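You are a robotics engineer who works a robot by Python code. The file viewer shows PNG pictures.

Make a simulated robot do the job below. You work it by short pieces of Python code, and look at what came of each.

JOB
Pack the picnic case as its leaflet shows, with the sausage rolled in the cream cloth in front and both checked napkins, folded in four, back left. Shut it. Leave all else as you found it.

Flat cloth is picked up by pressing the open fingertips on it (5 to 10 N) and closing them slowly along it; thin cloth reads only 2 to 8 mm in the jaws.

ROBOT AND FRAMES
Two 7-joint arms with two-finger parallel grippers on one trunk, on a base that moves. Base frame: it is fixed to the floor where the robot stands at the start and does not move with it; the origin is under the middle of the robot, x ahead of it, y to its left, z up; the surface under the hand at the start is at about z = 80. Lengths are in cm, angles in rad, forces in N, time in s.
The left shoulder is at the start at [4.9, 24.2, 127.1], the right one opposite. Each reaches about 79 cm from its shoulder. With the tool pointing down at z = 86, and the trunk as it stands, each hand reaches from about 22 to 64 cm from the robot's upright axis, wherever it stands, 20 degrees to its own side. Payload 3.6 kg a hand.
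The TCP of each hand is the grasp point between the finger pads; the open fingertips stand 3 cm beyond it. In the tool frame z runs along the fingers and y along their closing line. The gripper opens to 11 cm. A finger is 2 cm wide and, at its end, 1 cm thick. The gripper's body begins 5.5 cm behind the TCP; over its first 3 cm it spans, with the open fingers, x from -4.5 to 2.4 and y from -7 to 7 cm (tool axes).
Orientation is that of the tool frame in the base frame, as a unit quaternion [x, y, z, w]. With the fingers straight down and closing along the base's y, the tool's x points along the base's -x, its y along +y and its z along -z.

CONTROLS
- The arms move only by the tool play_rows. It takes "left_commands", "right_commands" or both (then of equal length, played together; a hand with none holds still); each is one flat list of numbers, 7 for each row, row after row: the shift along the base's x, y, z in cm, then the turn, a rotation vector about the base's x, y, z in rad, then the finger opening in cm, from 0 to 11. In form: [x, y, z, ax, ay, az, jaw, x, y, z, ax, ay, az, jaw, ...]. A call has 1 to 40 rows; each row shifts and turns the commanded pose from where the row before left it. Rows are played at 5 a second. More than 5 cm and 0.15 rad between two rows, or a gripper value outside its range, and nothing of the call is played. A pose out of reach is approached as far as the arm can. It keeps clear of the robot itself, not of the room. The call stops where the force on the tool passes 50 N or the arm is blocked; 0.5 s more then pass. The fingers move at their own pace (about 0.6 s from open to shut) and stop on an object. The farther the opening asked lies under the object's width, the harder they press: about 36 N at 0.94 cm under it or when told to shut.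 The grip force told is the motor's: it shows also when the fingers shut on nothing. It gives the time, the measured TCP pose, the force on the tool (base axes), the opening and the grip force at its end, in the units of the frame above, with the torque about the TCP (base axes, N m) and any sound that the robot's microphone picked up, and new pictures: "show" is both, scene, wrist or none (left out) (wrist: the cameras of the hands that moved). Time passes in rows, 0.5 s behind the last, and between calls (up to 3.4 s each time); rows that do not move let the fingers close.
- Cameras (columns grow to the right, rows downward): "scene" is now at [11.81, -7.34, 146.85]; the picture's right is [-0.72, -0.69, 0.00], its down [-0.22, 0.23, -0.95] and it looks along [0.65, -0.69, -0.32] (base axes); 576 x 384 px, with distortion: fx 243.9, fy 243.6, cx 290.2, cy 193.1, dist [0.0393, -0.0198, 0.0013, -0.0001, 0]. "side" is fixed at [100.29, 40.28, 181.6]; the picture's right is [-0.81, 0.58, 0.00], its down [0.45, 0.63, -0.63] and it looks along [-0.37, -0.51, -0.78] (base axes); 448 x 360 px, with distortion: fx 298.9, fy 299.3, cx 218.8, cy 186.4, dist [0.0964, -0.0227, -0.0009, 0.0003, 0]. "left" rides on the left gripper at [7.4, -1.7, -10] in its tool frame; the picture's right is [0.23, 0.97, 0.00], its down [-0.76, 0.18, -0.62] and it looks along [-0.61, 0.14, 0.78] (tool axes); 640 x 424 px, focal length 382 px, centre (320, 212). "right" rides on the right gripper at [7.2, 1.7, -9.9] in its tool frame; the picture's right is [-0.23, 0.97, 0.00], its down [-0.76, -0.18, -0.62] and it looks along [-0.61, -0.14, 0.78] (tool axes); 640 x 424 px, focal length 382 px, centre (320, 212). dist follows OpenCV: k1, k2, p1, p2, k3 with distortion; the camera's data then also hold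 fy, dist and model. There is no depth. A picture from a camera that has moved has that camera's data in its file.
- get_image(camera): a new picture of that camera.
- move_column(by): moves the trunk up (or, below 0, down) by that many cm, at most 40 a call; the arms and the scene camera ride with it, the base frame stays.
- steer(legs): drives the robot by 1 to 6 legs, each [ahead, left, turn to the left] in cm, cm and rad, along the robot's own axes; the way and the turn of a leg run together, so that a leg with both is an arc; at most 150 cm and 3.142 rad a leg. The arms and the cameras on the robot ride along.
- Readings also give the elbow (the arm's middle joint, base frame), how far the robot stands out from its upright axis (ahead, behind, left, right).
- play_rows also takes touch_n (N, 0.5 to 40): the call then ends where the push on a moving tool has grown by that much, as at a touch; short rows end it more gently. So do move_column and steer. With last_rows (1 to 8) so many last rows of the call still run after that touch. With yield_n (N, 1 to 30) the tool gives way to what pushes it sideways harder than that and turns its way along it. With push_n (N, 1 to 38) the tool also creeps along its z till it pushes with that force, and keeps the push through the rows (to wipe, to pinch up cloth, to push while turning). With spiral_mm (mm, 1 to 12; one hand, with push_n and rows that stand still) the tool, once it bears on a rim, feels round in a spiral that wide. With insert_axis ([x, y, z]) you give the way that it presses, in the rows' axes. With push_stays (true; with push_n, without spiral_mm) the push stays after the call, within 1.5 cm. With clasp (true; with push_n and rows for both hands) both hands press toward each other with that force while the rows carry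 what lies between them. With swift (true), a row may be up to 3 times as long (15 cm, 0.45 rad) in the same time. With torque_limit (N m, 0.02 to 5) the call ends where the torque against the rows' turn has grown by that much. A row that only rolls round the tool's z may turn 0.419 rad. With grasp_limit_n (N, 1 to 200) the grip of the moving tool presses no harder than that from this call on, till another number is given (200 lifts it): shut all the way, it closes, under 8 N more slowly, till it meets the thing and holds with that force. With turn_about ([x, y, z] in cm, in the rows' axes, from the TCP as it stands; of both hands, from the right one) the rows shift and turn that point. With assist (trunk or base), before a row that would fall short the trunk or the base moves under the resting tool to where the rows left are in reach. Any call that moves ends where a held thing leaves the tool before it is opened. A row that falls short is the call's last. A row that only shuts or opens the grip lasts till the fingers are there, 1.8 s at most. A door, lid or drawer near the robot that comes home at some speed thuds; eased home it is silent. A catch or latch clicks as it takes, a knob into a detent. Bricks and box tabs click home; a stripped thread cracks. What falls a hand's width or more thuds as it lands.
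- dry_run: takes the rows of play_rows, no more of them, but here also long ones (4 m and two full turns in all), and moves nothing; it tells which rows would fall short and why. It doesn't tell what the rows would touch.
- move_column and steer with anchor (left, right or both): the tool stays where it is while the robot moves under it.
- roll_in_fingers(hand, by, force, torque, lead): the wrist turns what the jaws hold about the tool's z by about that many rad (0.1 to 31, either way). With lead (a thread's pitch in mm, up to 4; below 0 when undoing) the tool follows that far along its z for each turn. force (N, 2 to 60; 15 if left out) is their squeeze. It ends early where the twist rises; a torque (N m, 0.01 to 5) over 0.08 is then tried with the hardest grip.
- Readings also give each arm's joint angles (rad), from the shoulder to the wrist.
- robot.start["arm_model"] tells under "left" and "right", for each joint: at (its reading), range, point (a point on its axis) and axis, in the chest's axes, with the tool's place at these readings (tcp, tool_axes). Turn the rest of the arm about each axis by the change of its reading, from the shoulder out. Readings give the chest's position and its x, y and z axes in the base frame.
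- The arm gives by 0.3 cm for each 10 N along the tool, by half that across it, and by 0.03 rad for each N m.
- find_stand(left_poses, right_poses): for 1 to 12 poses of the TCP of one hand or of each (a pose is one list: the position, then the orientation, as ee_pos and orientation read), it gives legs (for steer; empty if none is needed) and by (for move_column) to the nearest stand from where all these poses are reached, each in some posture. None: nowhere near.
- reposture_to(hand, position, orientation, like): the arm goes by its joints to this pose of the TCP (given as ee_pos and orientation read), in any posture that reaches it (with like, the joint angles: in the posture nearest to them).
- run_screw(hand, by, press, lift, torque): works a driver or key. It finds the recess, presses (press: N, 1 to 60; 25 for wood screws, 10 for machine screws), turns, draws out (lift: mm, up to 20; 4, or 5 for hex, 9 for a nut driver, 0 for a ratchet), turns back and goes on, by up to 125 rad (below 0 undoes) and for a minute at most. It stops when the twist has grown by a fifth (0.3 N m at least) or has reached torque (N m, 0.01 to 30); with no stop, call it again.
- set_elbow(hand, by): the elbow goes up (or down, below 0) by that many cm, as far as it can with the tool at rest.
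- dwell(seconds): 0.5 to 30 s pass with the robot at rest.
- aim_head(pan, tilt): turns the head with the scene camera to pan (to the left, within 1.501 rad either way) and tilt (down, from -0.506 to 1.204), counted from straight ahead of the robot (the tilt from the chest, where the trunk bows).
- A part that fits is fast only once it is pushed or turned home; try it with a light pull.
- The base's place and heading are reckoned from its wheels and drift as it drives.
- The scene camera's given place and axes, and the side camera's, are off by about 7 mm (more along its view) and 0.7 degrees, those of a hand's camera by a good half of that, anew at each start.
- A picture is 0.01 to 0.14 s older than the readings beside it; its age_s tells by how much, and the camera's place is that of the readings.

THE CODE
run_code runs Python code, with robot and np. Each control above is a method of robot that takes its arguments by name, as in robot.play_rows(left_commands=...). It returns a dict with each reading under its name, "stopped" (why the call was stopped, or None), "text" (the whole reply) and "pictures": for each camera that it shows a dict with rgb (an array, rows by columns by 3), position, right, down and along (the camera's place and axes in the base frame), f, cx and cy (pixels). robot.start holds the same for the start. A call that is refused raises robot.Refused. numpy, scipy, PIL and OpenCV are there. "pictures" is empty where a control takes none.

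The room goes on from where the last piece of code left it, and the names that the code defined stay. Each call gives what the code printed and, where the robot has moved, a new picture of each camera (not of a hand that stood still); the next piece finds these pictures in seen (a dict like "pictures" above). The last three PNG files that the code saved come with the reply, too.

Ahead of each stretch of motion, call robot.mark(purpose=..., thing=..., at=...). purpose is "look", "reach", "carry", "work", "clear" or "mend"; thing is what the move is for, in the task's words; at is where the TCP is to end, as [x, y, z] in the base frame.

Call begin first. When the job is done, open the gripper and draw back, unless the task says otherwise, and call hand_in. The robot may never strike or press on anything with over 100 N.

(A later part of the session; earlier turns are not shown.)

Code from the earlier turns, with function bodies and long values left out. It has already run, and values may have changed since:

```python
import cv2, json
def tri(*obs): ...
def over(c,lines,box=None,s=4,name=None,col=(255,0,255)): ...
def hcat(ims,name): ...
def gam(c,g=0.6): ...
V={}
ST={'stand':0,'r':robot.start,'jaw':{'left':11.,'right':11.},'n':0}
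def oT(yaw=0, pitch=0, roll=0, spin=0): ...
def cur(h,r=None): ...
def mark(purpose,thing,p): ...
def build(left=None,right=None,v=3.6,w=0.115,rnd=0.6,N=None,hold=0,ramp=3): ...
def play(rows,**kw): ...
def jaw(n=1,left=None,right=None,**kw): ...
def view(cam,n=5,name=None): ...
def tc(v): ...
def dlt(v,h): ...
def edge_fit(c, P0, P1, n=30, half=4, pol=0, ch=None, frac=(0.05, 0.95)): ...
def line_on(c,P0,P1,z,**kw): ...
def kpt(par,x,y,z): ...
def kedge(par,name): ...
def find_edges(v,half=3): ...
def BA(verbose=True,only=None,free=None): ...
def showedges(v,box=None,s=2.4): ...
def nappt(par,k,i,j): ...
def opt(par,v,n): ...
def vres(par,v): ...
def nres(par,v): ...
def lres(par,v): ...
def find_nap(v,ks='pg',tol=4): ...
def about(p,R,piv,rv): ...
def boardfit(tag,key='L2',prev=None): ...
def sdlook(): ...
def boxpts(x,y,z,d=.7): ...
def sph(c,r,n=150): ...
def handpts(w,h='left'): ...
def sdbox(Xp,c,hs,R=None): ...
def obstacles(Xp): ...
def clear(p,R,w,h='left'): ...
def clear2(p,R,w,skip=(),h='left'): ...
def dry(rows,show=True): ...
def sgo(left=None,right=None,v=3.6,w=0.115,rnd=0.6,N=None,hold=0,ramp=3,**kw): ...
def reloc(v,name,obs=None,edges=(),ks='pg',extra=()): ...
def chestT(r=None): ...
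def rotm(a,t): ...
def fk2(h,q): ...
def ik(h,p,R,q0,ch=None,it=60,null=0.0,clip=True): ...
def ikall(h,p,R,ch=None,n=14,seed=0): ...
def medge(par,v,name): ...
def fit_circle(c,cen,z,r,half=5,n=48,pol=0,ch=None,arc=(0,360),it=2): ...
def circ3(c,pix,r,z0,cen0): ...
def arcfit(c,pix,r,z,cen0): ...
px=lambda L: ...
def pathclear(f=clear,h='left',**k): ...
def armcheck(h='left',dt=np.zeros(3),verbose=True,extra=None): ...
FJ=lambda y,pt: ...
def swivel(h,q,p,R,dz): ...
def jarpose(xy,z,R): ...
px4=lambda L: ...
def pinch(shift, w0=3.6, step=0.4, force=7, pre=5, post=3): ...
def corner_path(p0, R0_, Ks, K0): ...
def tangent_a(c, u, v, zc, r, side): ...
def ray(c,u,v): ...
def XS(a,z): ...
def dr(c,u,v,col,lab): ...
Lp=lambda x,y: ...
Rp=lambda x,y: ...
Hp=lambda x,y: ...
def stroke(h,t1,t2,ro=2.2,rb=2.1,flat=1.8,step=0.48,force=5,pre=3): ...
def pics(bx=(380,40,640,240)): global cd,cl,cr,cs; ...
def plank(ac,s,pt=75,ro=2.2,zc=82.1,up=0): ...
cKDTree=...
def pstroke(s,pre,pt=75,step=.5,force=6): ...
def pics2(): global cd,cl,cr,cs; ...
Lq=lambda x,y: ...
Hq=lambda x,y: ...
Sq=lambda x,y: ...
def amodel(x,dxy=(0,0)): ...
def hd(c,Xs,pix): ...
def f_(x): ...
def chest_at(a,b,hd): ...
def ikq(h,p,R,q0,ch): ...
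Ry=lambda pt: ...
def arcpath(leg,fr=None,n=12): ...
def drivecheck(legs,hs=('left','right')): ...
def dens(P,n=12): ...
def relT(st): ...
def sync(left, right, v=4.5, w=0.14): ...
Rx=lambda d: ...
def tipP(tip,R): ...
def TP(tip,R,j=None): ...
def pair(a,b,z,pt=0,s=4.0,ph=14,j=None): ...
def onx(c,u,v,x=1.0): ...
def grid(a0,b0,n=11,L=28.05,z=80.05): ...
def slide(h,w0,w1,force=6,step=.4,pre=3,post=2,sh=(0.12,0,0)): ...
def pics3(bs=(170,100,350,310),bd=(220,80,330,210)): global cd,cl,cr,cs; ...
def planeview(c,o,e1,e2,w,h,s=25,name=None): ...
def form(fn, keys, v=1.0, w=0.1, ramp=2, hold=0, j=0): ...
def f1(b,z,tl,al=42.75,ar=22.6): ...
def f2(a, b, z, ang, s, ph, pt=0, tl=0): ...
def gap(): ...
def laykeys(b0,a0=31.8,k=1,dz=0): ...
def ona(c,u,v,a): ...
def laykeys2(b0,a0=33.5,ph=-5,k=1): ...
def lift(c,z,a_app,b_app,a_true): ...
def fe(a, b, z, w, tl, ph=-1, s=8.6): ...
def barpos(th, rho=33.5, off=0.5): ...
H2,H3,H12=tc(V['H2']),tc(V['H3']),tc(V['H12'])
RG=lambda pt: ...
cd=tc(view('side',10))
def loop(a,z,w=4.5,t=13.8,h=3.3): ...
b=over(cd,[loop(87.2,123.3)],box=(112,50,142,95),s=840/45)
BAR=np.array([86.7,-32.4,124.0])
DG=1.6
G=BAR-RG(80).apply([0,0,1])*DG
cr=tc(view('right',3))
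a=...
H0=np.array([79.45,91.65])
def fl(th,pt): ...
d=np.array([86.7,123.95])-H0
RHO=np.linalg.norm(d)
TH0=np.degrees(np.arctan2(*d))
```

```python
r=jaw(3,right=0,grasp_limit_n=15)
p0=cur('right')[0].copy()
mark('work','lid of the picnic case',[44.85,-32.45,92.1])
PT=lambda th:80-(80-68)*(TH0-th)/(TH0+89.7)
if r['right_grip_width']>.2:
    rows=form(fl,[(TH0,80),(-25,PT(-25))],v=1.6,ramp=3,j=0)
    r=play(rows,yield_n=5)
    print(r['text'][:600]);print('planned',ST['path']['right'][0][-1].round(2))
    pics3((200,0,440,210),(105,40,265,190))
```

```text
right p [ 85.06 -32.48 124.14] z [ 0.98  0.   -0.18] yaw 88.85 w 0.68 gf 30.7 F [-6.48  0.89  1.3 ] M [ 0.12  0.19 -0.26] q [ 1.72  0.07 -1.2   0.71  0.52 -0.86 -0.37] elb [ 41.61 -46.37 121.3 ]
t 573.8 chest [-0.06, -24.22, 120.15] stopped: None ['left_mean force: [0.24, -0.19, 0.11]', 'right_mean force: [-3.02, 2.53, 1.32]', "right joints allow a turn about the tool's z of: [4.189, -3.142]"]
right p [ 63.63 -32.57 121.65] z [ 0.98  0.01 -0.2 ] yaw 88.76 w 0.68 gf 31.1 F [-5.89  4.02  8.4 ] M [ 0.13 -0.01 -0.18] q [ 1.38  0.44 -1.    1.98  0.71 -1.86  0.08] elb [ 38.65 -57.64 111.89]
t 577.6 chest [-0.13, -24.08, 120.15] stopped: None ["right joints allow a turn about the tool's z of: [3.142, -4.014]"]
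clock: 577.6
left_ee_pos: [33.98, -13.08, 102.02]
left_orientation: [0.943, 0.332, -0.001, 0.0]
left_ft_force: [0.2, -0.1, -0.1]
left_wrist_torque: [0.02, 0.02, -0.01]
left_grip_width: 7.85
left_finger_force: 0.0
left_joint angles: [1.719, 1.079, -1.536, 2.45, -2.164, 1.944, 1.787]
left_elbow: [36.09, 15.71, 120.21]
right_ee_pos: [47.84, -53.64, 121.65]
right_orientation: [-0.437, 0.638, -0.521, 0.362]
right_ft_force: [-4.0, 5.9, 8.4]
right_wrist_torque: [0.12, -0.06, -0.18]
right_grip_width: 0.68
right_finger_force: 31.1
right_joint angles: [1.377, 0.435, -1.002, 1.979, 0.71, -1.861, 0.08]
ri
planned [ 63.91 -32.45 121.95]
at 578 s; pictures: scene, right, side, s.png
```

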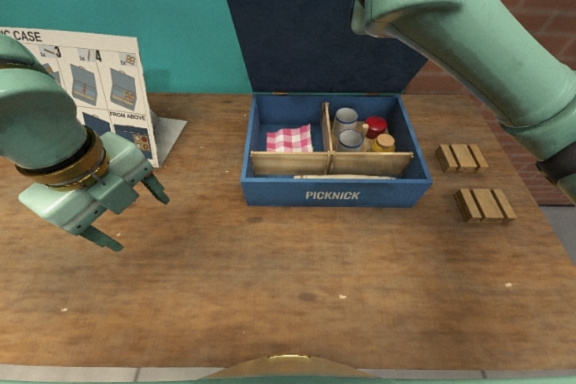

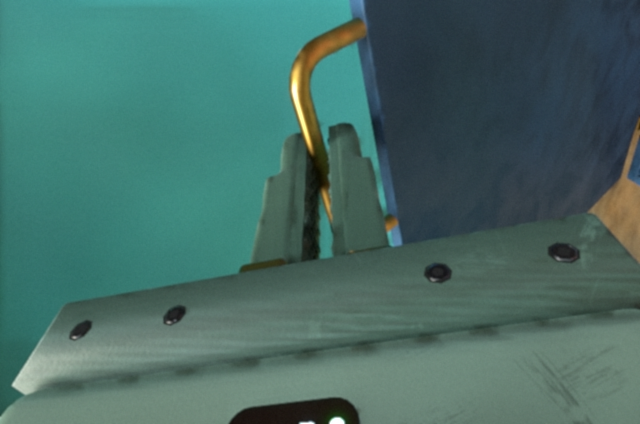

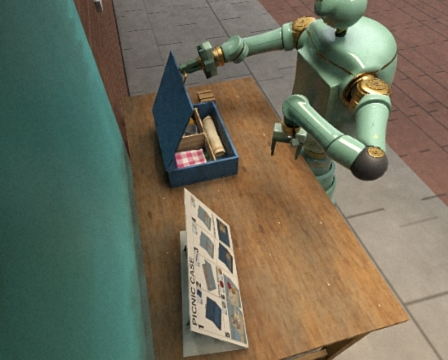

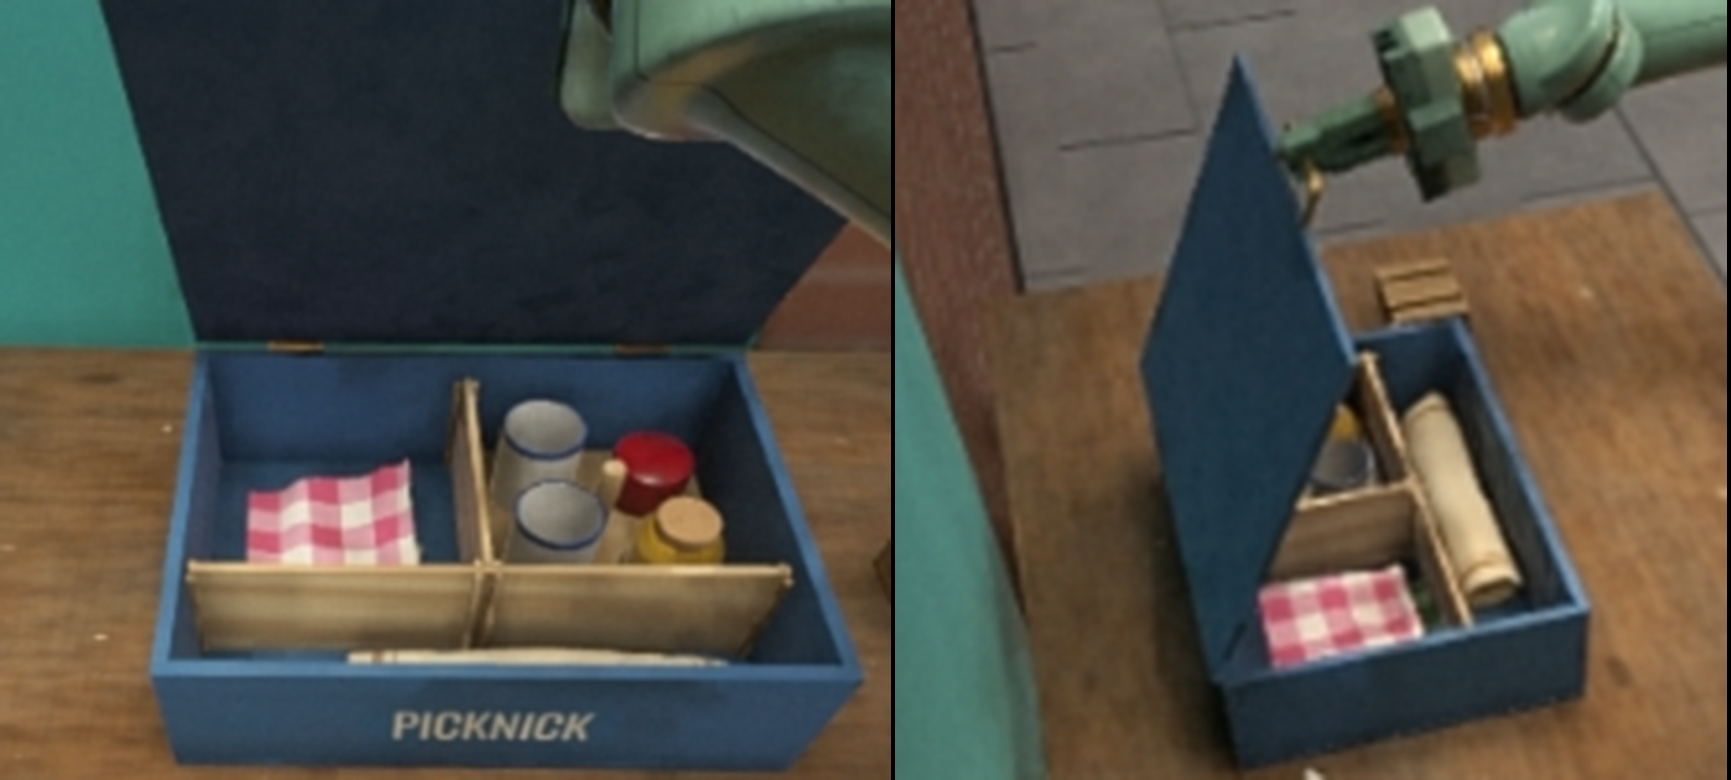

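```python
def state():
    p,R=cur('right');z=R.apply([0,0,1]);bar=p+DG*z;pt=np.degrees(np.arctan2(z[0],-z[2]))
    th=np.degrees(np.arctan2(bar[0]-H0[0],bar[2]-H0[1]));f=(TH0-th)/(TH0+89.7);d=bar[[0,2]]-H0-[0,-.27*f]
    return np.degrees(np.arctan2(*d)),np.linalg.norm(d),pt,bar.round(2)
th,rho,pt,bar=state();print(th,rho,pt,bar)
RHO=rho+.1
rows=form(fl,[(th,pt),(-80,69)],v=1.8,ramp=3,j=0)
assert dry(rows)
r=play(rows,yield_n=5)
print('planned',ST['path']['right'][0][-1].round(2),state())
pics3((200,40,460,230),(135,70,275,190))
```

```text
-25.567944125561354 33.02204403209184 78.72924404645048 [ 65.2  -32.55 121.34]
dry(20): every row is in reach
right p [ 45.46 -32.56  97.53] z [ 0.93 -0.   -0.37] yaw 90.10 w 0.68 gf 30.7 F [-4.68  4.5   0.6 ] M [ 0.07  0.01 -0.16] q [ 0.77  0.55 -1.36  2.4   0.3  -2.16  0.48] elb [ 27.46 -60.65  97.6 ]
t 582.0 chest [-0.07, -24.15, 120.14] stopped: None ["right joints allow a turn about the tool's z of: [3.491, -4.887]"]
planned [ 45.34 -32.45  97.73] (np.float64(-80.33318341912269), np.float64(32.97028023660065), np.float64(68.35805327435251), array([ 46.95, -32.56,  96.94]))
at 582 s; pictures: scene, right, side, s.png
```

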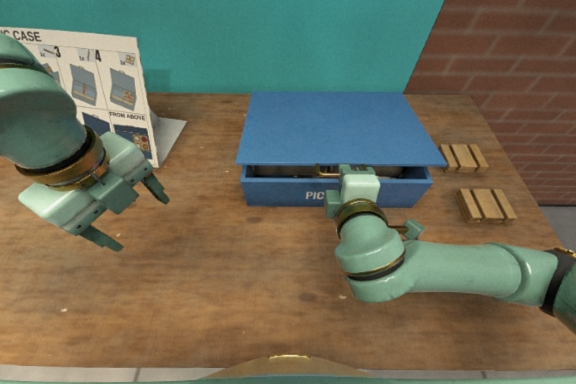

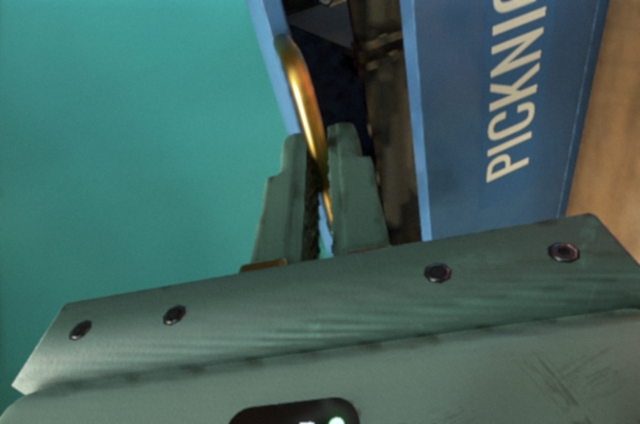

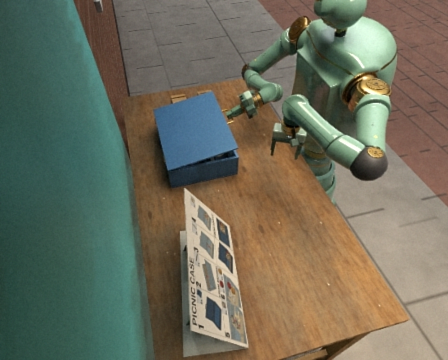

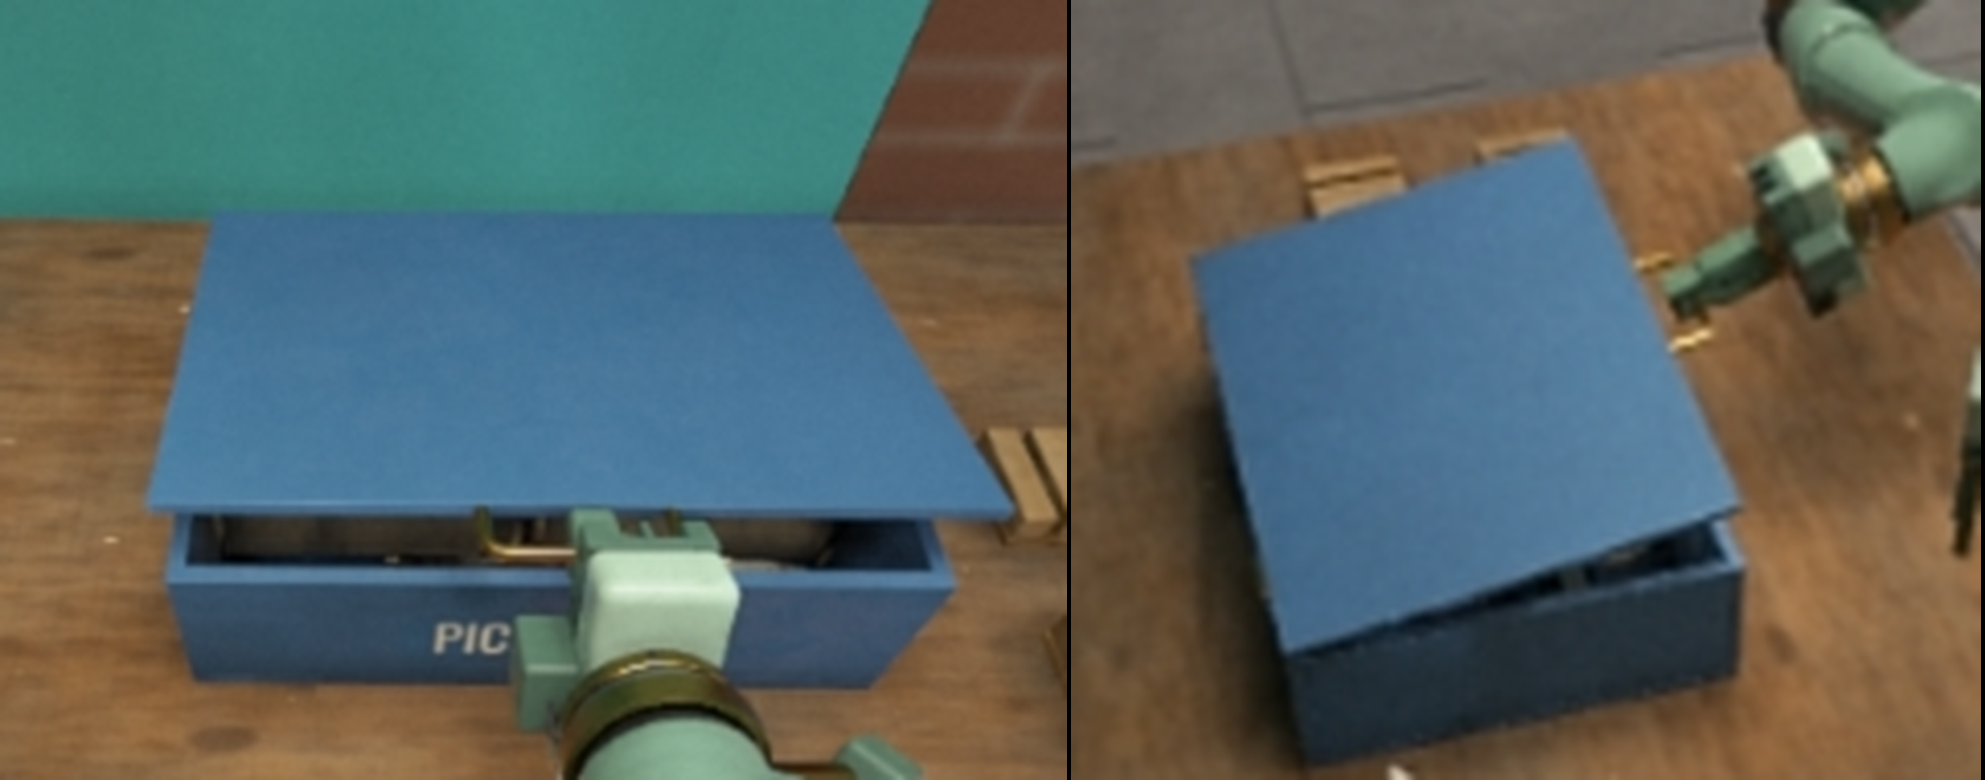

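```python
th,rho,pt,bar=state();RHO=rho+.05
rows=form(fl,[(th,pt),(-91.3,66)],v=.45,ramp=2,j=0)
assert dry(rows)
o=armcheck('right',verbose=False);print(min((x[1],x[2]) for x in o))
r=play(rows,touch_n=6)
print(state());print([l for l in r['text'].split('\n') if 'sound' in l.lower() or 'click' in l.lower() or 'thud' in l.lower()])
pics3((200,40,460,230),(135,70,275,190))
```

```text
dry(16): every row is in reach
(np.float64(6.734986056517073), 'table')
right p [ 45.07 -32.51  92.18] z [ 0.92 -0.   -0.4 ] yaw 90.06 w 0.68 gf 31.0 F [-3.97  1.34 -1.2 ] M [-0.08  0.   -0.21] q [ 0.75  0.57 -1.47  2.29  0.19 -2.05  0.55] elb [ 26.66 -61.29  97.29]
t 585.5 chest [-0.06, -24.2, 120.09] stopped: stopped in row 15 (right hand): the force on the tool changed by as much as was asked; the commanded pose now lies on the row's line, as far along as the tool got ["right joints allow a turn about the tool's z of: [3.665, -4.887]", "stopped in row 15 (right hand): the force on the tool changed by as much as was asked; the commanded pose now lies on the row's line, as far along as the tool got"]
(np.float64(-89.71744514863667), np.float64(32.918168793986084), np.float64(66.46244045513754), array([ 46.53, -32.52,  91.54]))
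[]
at 586 s; pictures: scene, right, side, s.png
```

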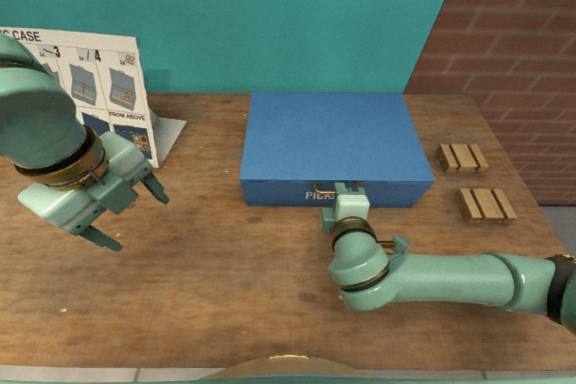

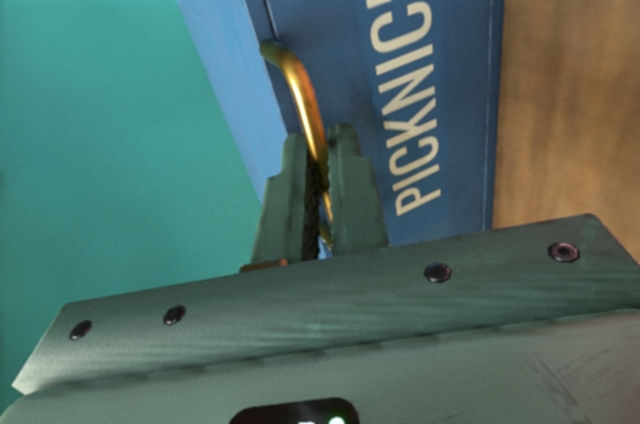

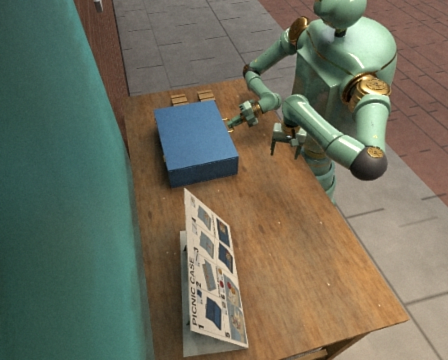

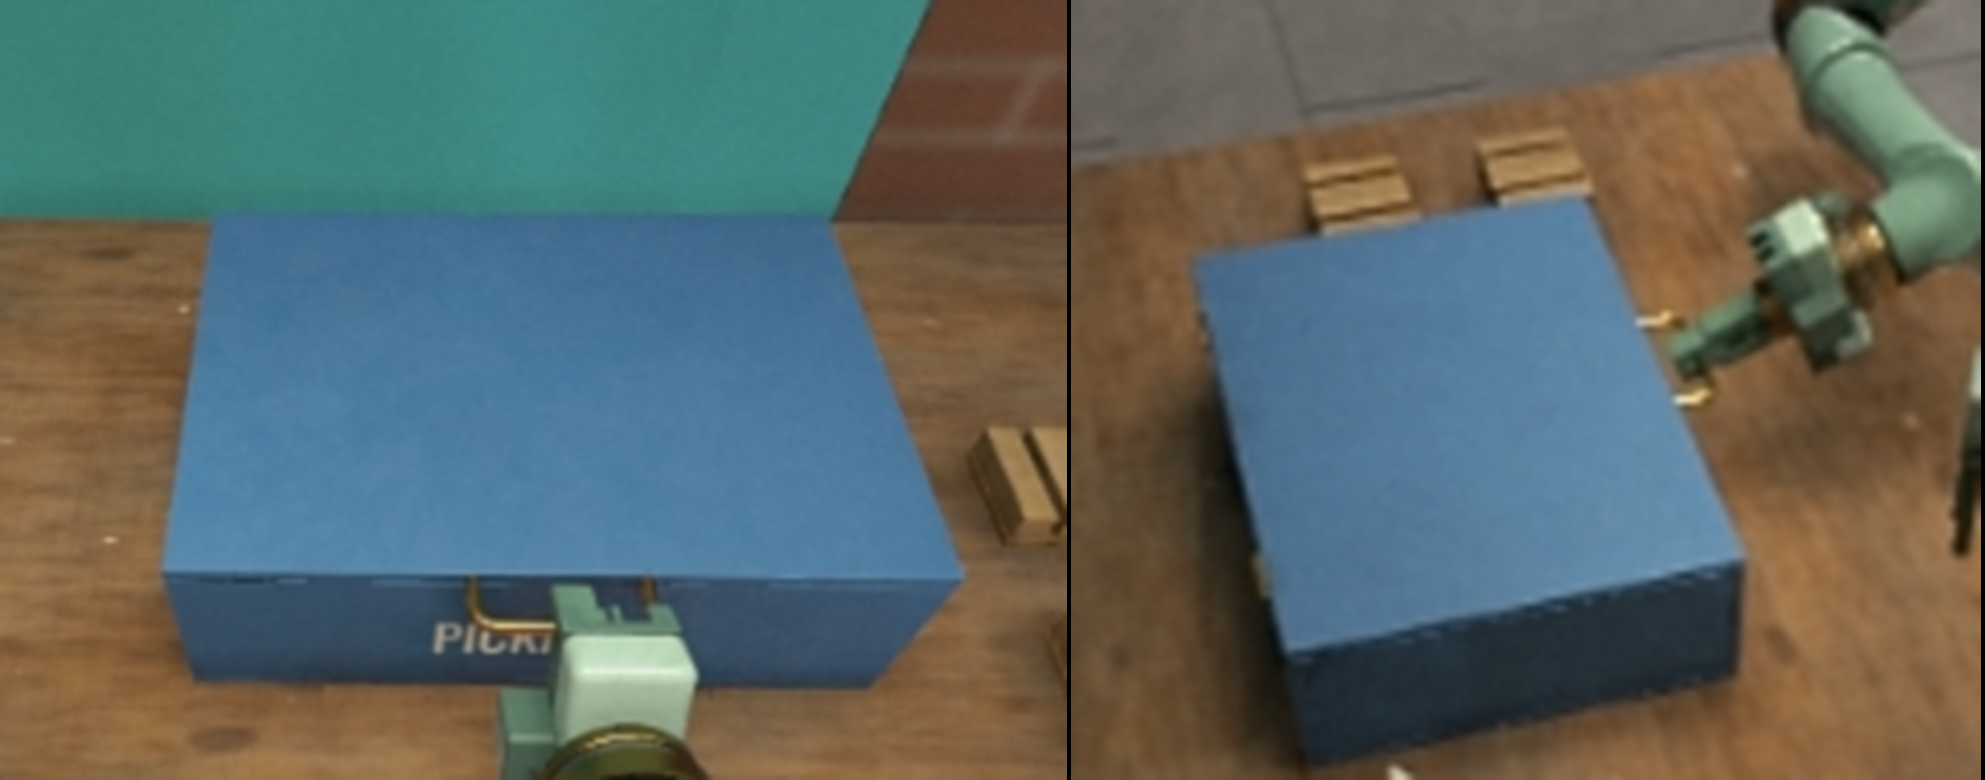

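```python
print(r['text'][-900:])
cr=tc(view('right',8))
over(gam(cr,.7),[],box=(220,0,340,110),s=8,name='b.png')
def ona(c,u,v,a):
    p,r_=ray(c,u,v);return p+r_*(a-p[0])/r_[0]
row=cr['rgb'][10,235:290].mean(1).round();print(row)
print([ (u,ona(cr,u,10.5,49.05)[2].round(2)) for u in range(246,282,4)],cr['position'])
```

```text
, -1.536, 2.45, -2.162, 1.946, 1.785]
left_elbow: [36.09, 15.71, 120.21]
right_ee_pos: [30.59, -46.78, 92.18]
right_orientation: [-0.47, 0.692, -0.454, 0.307]
right_ft_force: [-3.2, 2.7, -1.2]
right_wrist_torque: [-0.07, 0.03, -0.21]
right_grip_width: 0.68
right_finger_force: 31.0
right_joint angles: [0.747, 0.572, -1.468, 2.29, 0.194, -2.049, 0.546]
right_elbow: [2.91, -66.8, 97.29]
right joints allow a turn about the tool's z of: [3.665, -4.887]
trunk travel left (down, up): [-31.4, 44.9]
robot x, y, heading: [-4.62, -22.37, -0.371]
stands out: [45.0, 31.0, 56.0, 45.0]
chest position: [-0.06, -24.2, 120.09]
chest axes: [[0.9236, -0.3587, -0.1351], [0.362, 0.9322, -0.0001], [0.1259, -0.0488, 0.9908]]
head pan, tilt: [0.0, 1.0]
stopped in row 15 (right hand): the force on the tool changed by as much as was asked; the commanded pose now lies on the row's line, as far along as the tool got
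[150. 150. 150. 150. 149. 149. 150. 151. 151. 152. 153. 154. 142. 116.  94.  87.  87.  88.  88.  87.  87.  87.  86.  85.  85.  85.  85.  84.  82.  77.  68.
  55.  54.  85. 118. 124. 110.  94.  89.  88.  88.  88.  88.  89.  89.  88.  89.  89.  88.  88.  88.  88.  88.  88.  89.]
[(246, np.float64(92.04)), (250, np.float64(91.91)), (254, np.float64(91.77)), (258, np.float64(91.64)), (262, np.float64(91.5)), (266, np.float64(91.36)), (270, np.float64(91.22)), (274, np.float64(91.08)), (278, np.float64(90.94))] [ 34.36 -40.18  94.97]
at 586 s; pictures: b.png
```

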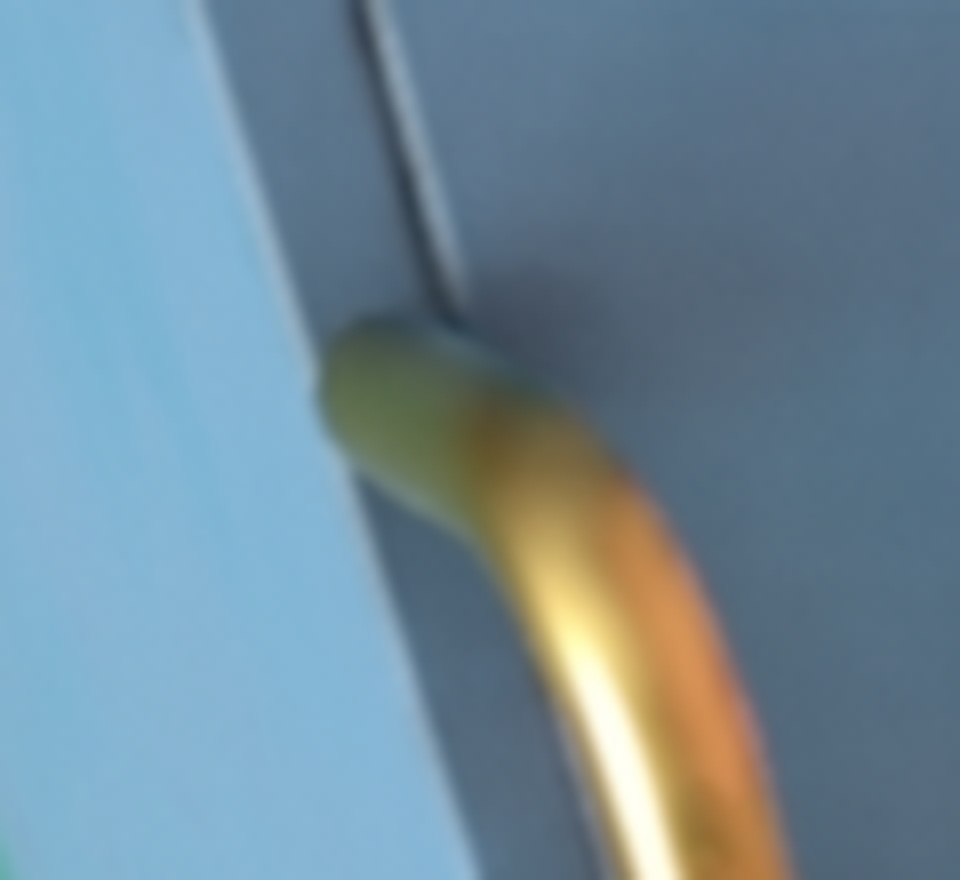

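```python
p,R=cur('right');z=R.apply([0,0,1])
END=np.array([35,-47,102.])
mark('clear','lid of the picnic case',END)
jaw(2,right=2.2,grasp_limit_n=200)
rows=build(right=[(p-z*3.5,R,2.2),(p-z*6.5+[0,-2,.8],RG(58),3.5),(END,Ry(10)*oT(105),8)],v=2.2,w=.11)
ok=dry(rows);print(len(rows['right']),pathclear(h='right',a=('right',)))
if ok:
    r=play(rows)
    pics3((200,40,530,240),(135,70,275,230))
```

```text
right p [ 45.23 -32.61  92.17] z [ 0.91 -0.   -0.41] yaw 89.99 w 2.2 gf 0.0 F [-2.19  1.18  1.2 ] M [-0.08  0.02 -0.13] q [ 0.75  0.58 -1.46  2.29  0.21 -2.05  0.54] elb [ 26.7  -61.41  97.4 ]
t 586.3 chest [-0.05, -24.2, 120.1] stopped: None ['left_mean force: [0.07, -0.07, 0.14]', 'right_mean force: [-2.16, 2.35, 0.59]', "right joints allow a turn about the tool's z of: [3.665, -4.887]"]
dry(14): right hand would fall short: row 4, 6, 7, 8, 9, 10, 11, 12, 13, 14 (row 4: the arm would meet the robot's body; short by 2.1 cm and 0.07 rad; the last pose is in reach with the trunk moved by 10.0 cm; with assist the robot looks for a place from which the rows are in reach)
14 (1.4, 'fin', 'case')
at 586 s; pictures: scene, right, side
```

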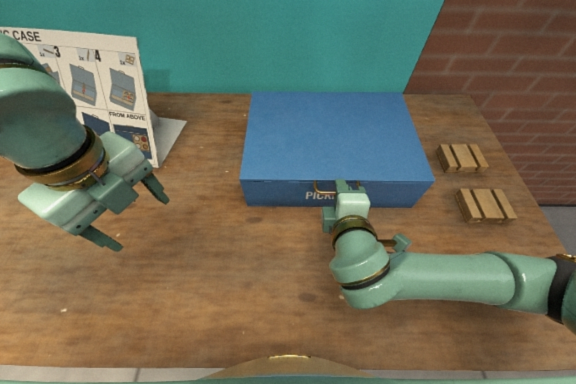

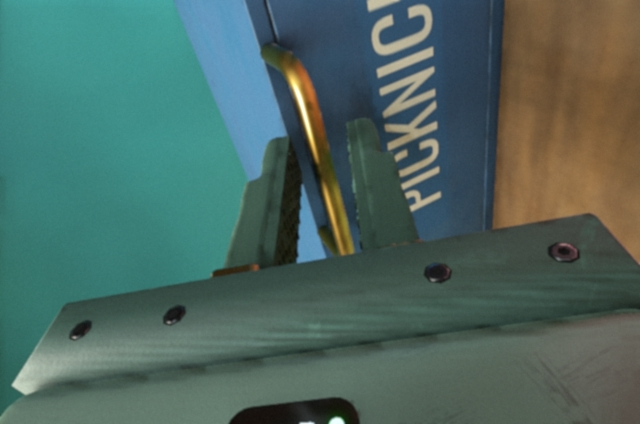

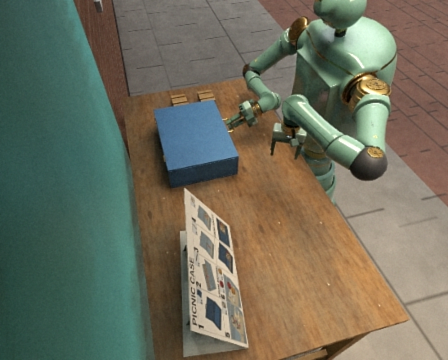

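```python
p,R=cur('right');z=R.apply([0,0,1])
HB=np.vstack([np.linspace([46.5,-37,91.55],[46.5,-28,91.55],20),np.linspace([46.5,-37,91.55],[49,-37,91.55],6),np.linspace([46.5,-28,91.55],[49,-28,91.55],6)])
def hclear():
    P_,Q_,J_=ST['path']['right']
    return np.round([cKDTree(np.vstack([Q_[i].apply(x)+P_[i] for x in handpts(J_[i],'right').values()])).query(HB)[0].min()-.35 for i in range(len(P_))],1)
opts=[[(p-z*3,R,2.2),(np.array([41,-36,96.]),RG(52),2.6),(np.array([40,-43,100.]),RG(28),5),(np.array([38,-50,101.]),Ry(5)*oT(100),8)],
      [(p-z*3,R,2.2),(np.array([41.5,-35,96.5]),RG(50),2.6),(np.array([41,-42,101.]),RG(25),5),(np.array([39,-52,102.]),Ry(0)*oT(100),8)],
      [(p-z*2.8,R,2.2),(np.array([42,-36,96.5]),RG(50),2.6),(np.array([42,-45,100.]),RG(25),5),(np.array([40,-55,101.]),Ry(0)*oT(90),8)]]
for w_ in opts:
    rows=build(right=w_,v=2.0,w=.11);ok=dry(rows);print(ok,len(rows['right']),hclear())
    if ok: break
```

```text
dry(14): right hand would fall short: row 5, 6, 7, 8, 9, 10, 11, 12, 13, 14 (row 5: joint 4 at its end (1 is at the shoulder); short by 1.8 cm and 0.087 rad; another posture of the arm reaches the last pose; with assist the robot looks for a place from which the rows are in reach)
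False 14 [ 0.7  0.7  0.7  1.6  2.7  3.9  4.9  5.9  7.3  8.7  9.9 11.  12.1 12.9 13.2]
dry(16): right hand would fall short: row 5, 6, 7, 8, 9, 10, 11, 12, 13, 14, 15, 16 (row 5: joint 4 at its end (1 is at the shoulder); short by 0.7 cm and 0.035 rad; another posture of the arm reaches the last pose; with assist the robot looks for a place from which the rows are in reach)
False 16 [ 0.7  0.7  0.7  1.4  2.3  3.3  4.3  5.3  6.5  7.8  9.  10.1 11.3 12.5 13.8 14.6 15. ]
dry(17): right hand would fall short: row 5, 6, 7, 8, 9, 10, 11, 12, 13, 14, 15, 16 (row 5: joint 4 at its end (1 is at the shoulder); short by 0.8 cm and 0.052 rad; another posture of the arm reaches the last pose; with assist the robot looks for a place from which the rows are in reach)
False 17 [ 0.7  0.7  0.7  1.2  2.   2.9  3.7  4.4  5.6  7.2  8.8 10.3 11.8 13.3 14.9 16.5 17.4 17.9]
at 586 s; pictures: scene, side
```

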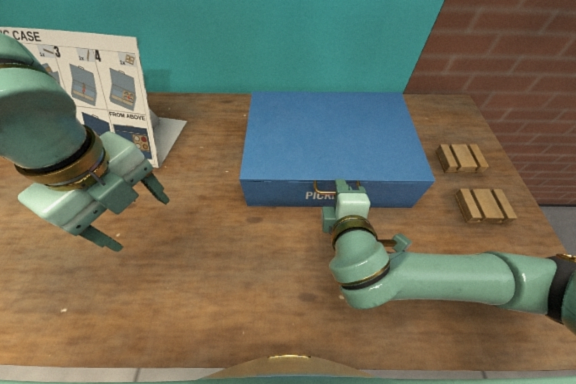

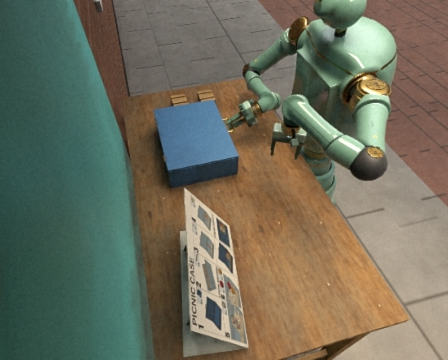

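```python
opts=[[(p-z*2.8,R,2.2),(np.array([42,-33.5,93.6]),RG(46),2.6),(np.array([41,-38,94.5]),RG(20),4.5),(np.array([37.5,-50,96.]),Ry(0)*oT(100),8)],
      [(p-z*2.6,R,2.2),(np.array([42.5,-33,93.4]),RG(42),2.6),(np.array([41.5,-36,94]),RG(14),4.5),(np.array([38,-50,95.]),Ry(0)*oT(95),8)]]
for w_ in opts:
    rows=build(right=w_,v=2.0,w=.115);ok=dry(rows);print(ok,len(rows['right']),hclear(),pathclear(h='right',a=('right',)))
    if ok: break
if ok and hclear().min()>.5:
    mark('clear','lid of the picnic case',w_[-1][0])
    r=play(rows)
    pics3((200,40,530,240),(135,70,275,230))
```

```text
dry(17): every row is in reach
True 17 [ 0.7  0.7  0.7  1.1  1.2  1.3  1.4  1.5  1.5  1.5  1.9  3.3  4.9  6.7  8.4 10.1 11.2 11.7] (1.4, 'fin', 'case')
right p [ 37.4  -50.    95.98] z [-0.    0.01 -1.  ] yaw 100.08 w 7.88 gf 0.1 F [-0.02 -0.22  0.3 ] M [ 0.02 -0.    0.  ] q [ 0.72  1.06 -0.65  2.39  2.18 -2.38  0.22] elb [ 21.7  -73.25 107.19]
t 590.1 chest [-0.06, -24.19, 120.15] stopped: None ["right joints allow a turn about the tool's z of: [2.967, -3.491]"]
at 590 s; pictures: scene, right, side, s.png
```

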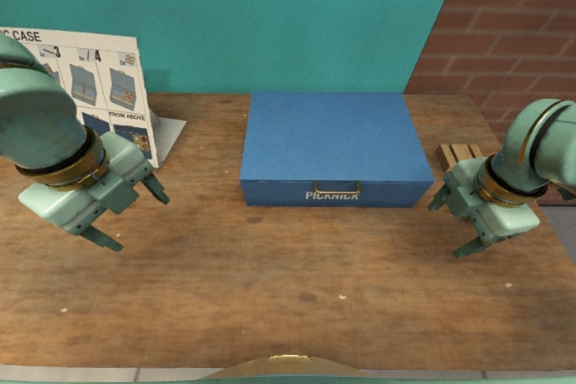

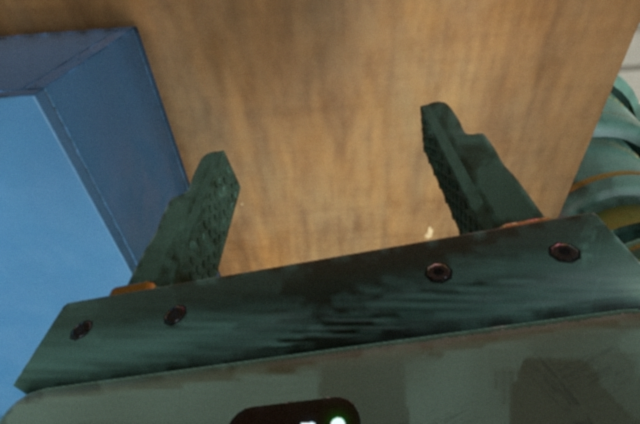

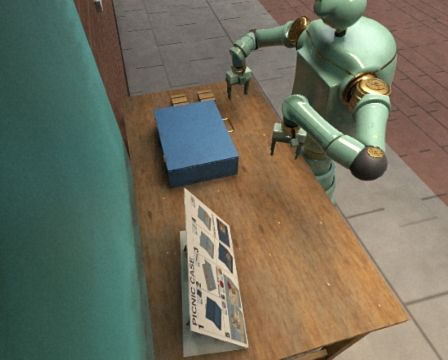

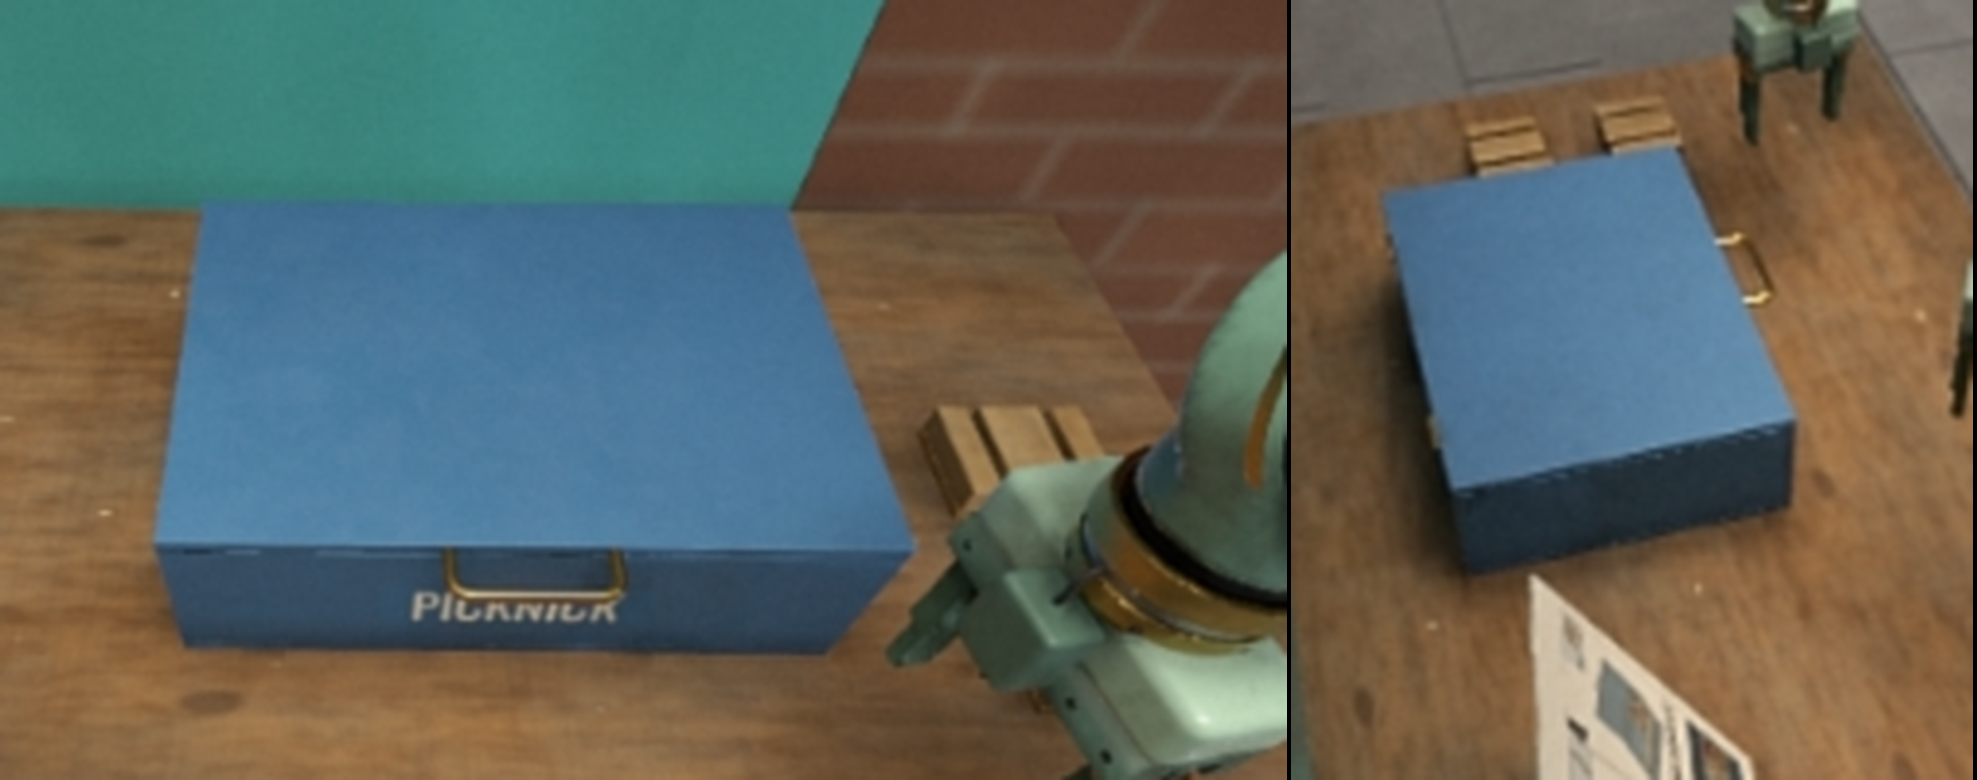

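```python
c0=tc(V['S0']);c1=tc(view('side',8))
box=(100,40,420,360)
hcat([over(c0,[],box=box,s=2.5),over(c1,[],box=box,s=2.5)],'a.png')
def shift(b):
    f=lambda c:cv2.cvtColor(np.clip(c['rgb'],0,255).astype(np.uint8),cv2.COLOR_RGB2GRAY).astype(np.float32)
    A,B=f(c0),f(c1);t=A[b[1]:b[3],b[0]:b[2]];m=cv2.matchTemplate(B[b[1]-6:b[3]+6,b[0]-6:b[2]+6],t,cv2.TM_CCOEFF_NORMED);y,x=np.unravel_index(m.argmax(),m.shape);return int(x-6),int(y-6),round(float(m.max()),2)
print('leaflet',shift((185,200,245,340)),'case left wall',shift((166,176,242,192)))
```

```text
leaflet (0, 0, 0.98) case left wall (0, 0, 0.97)
at 590 s; pictures: a.png
```

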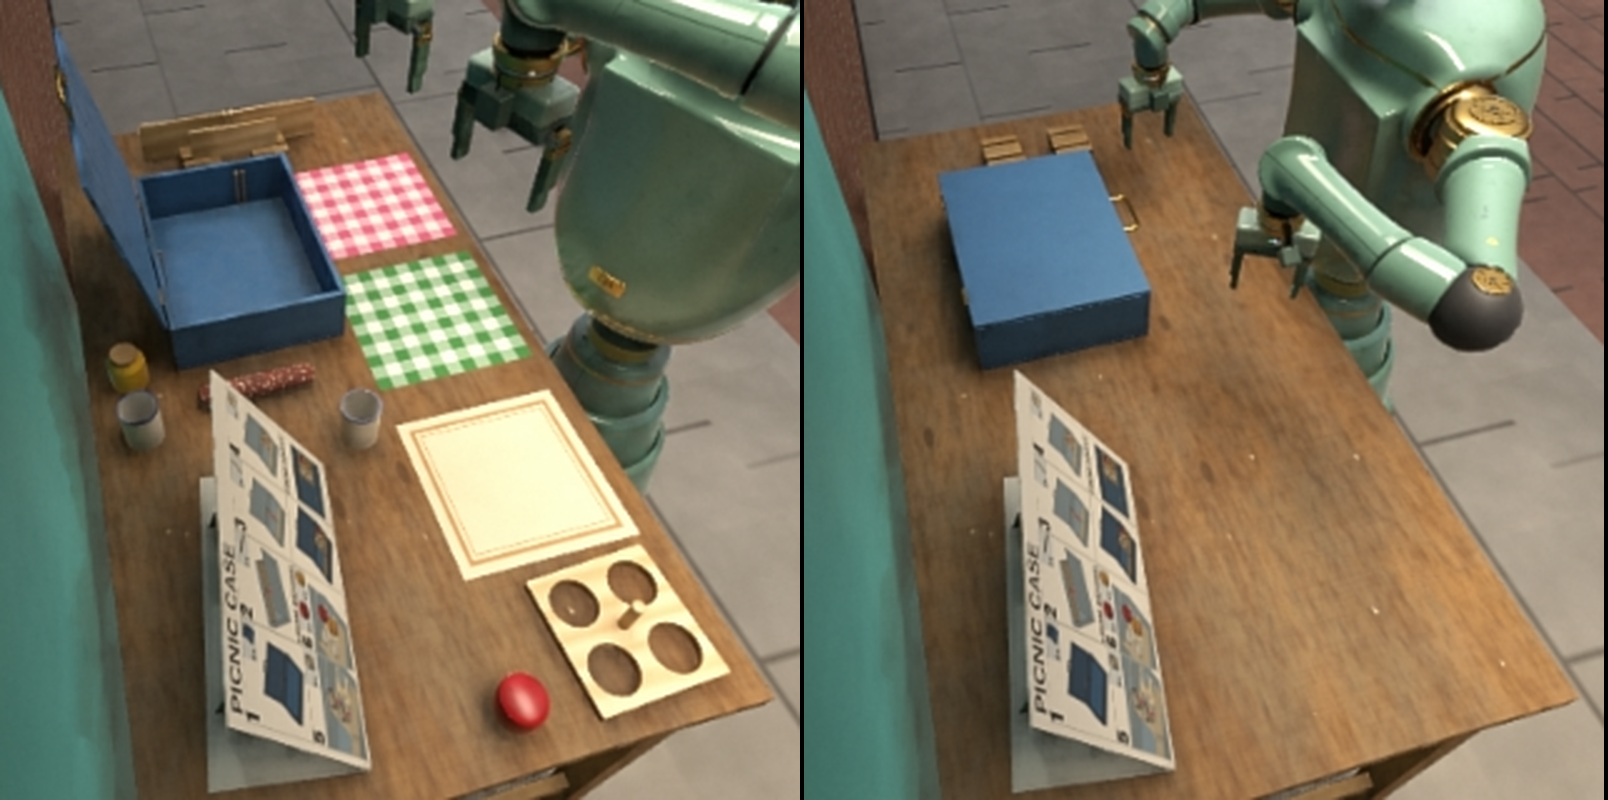

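Request:
hand_in()

```text
Handed in.
```

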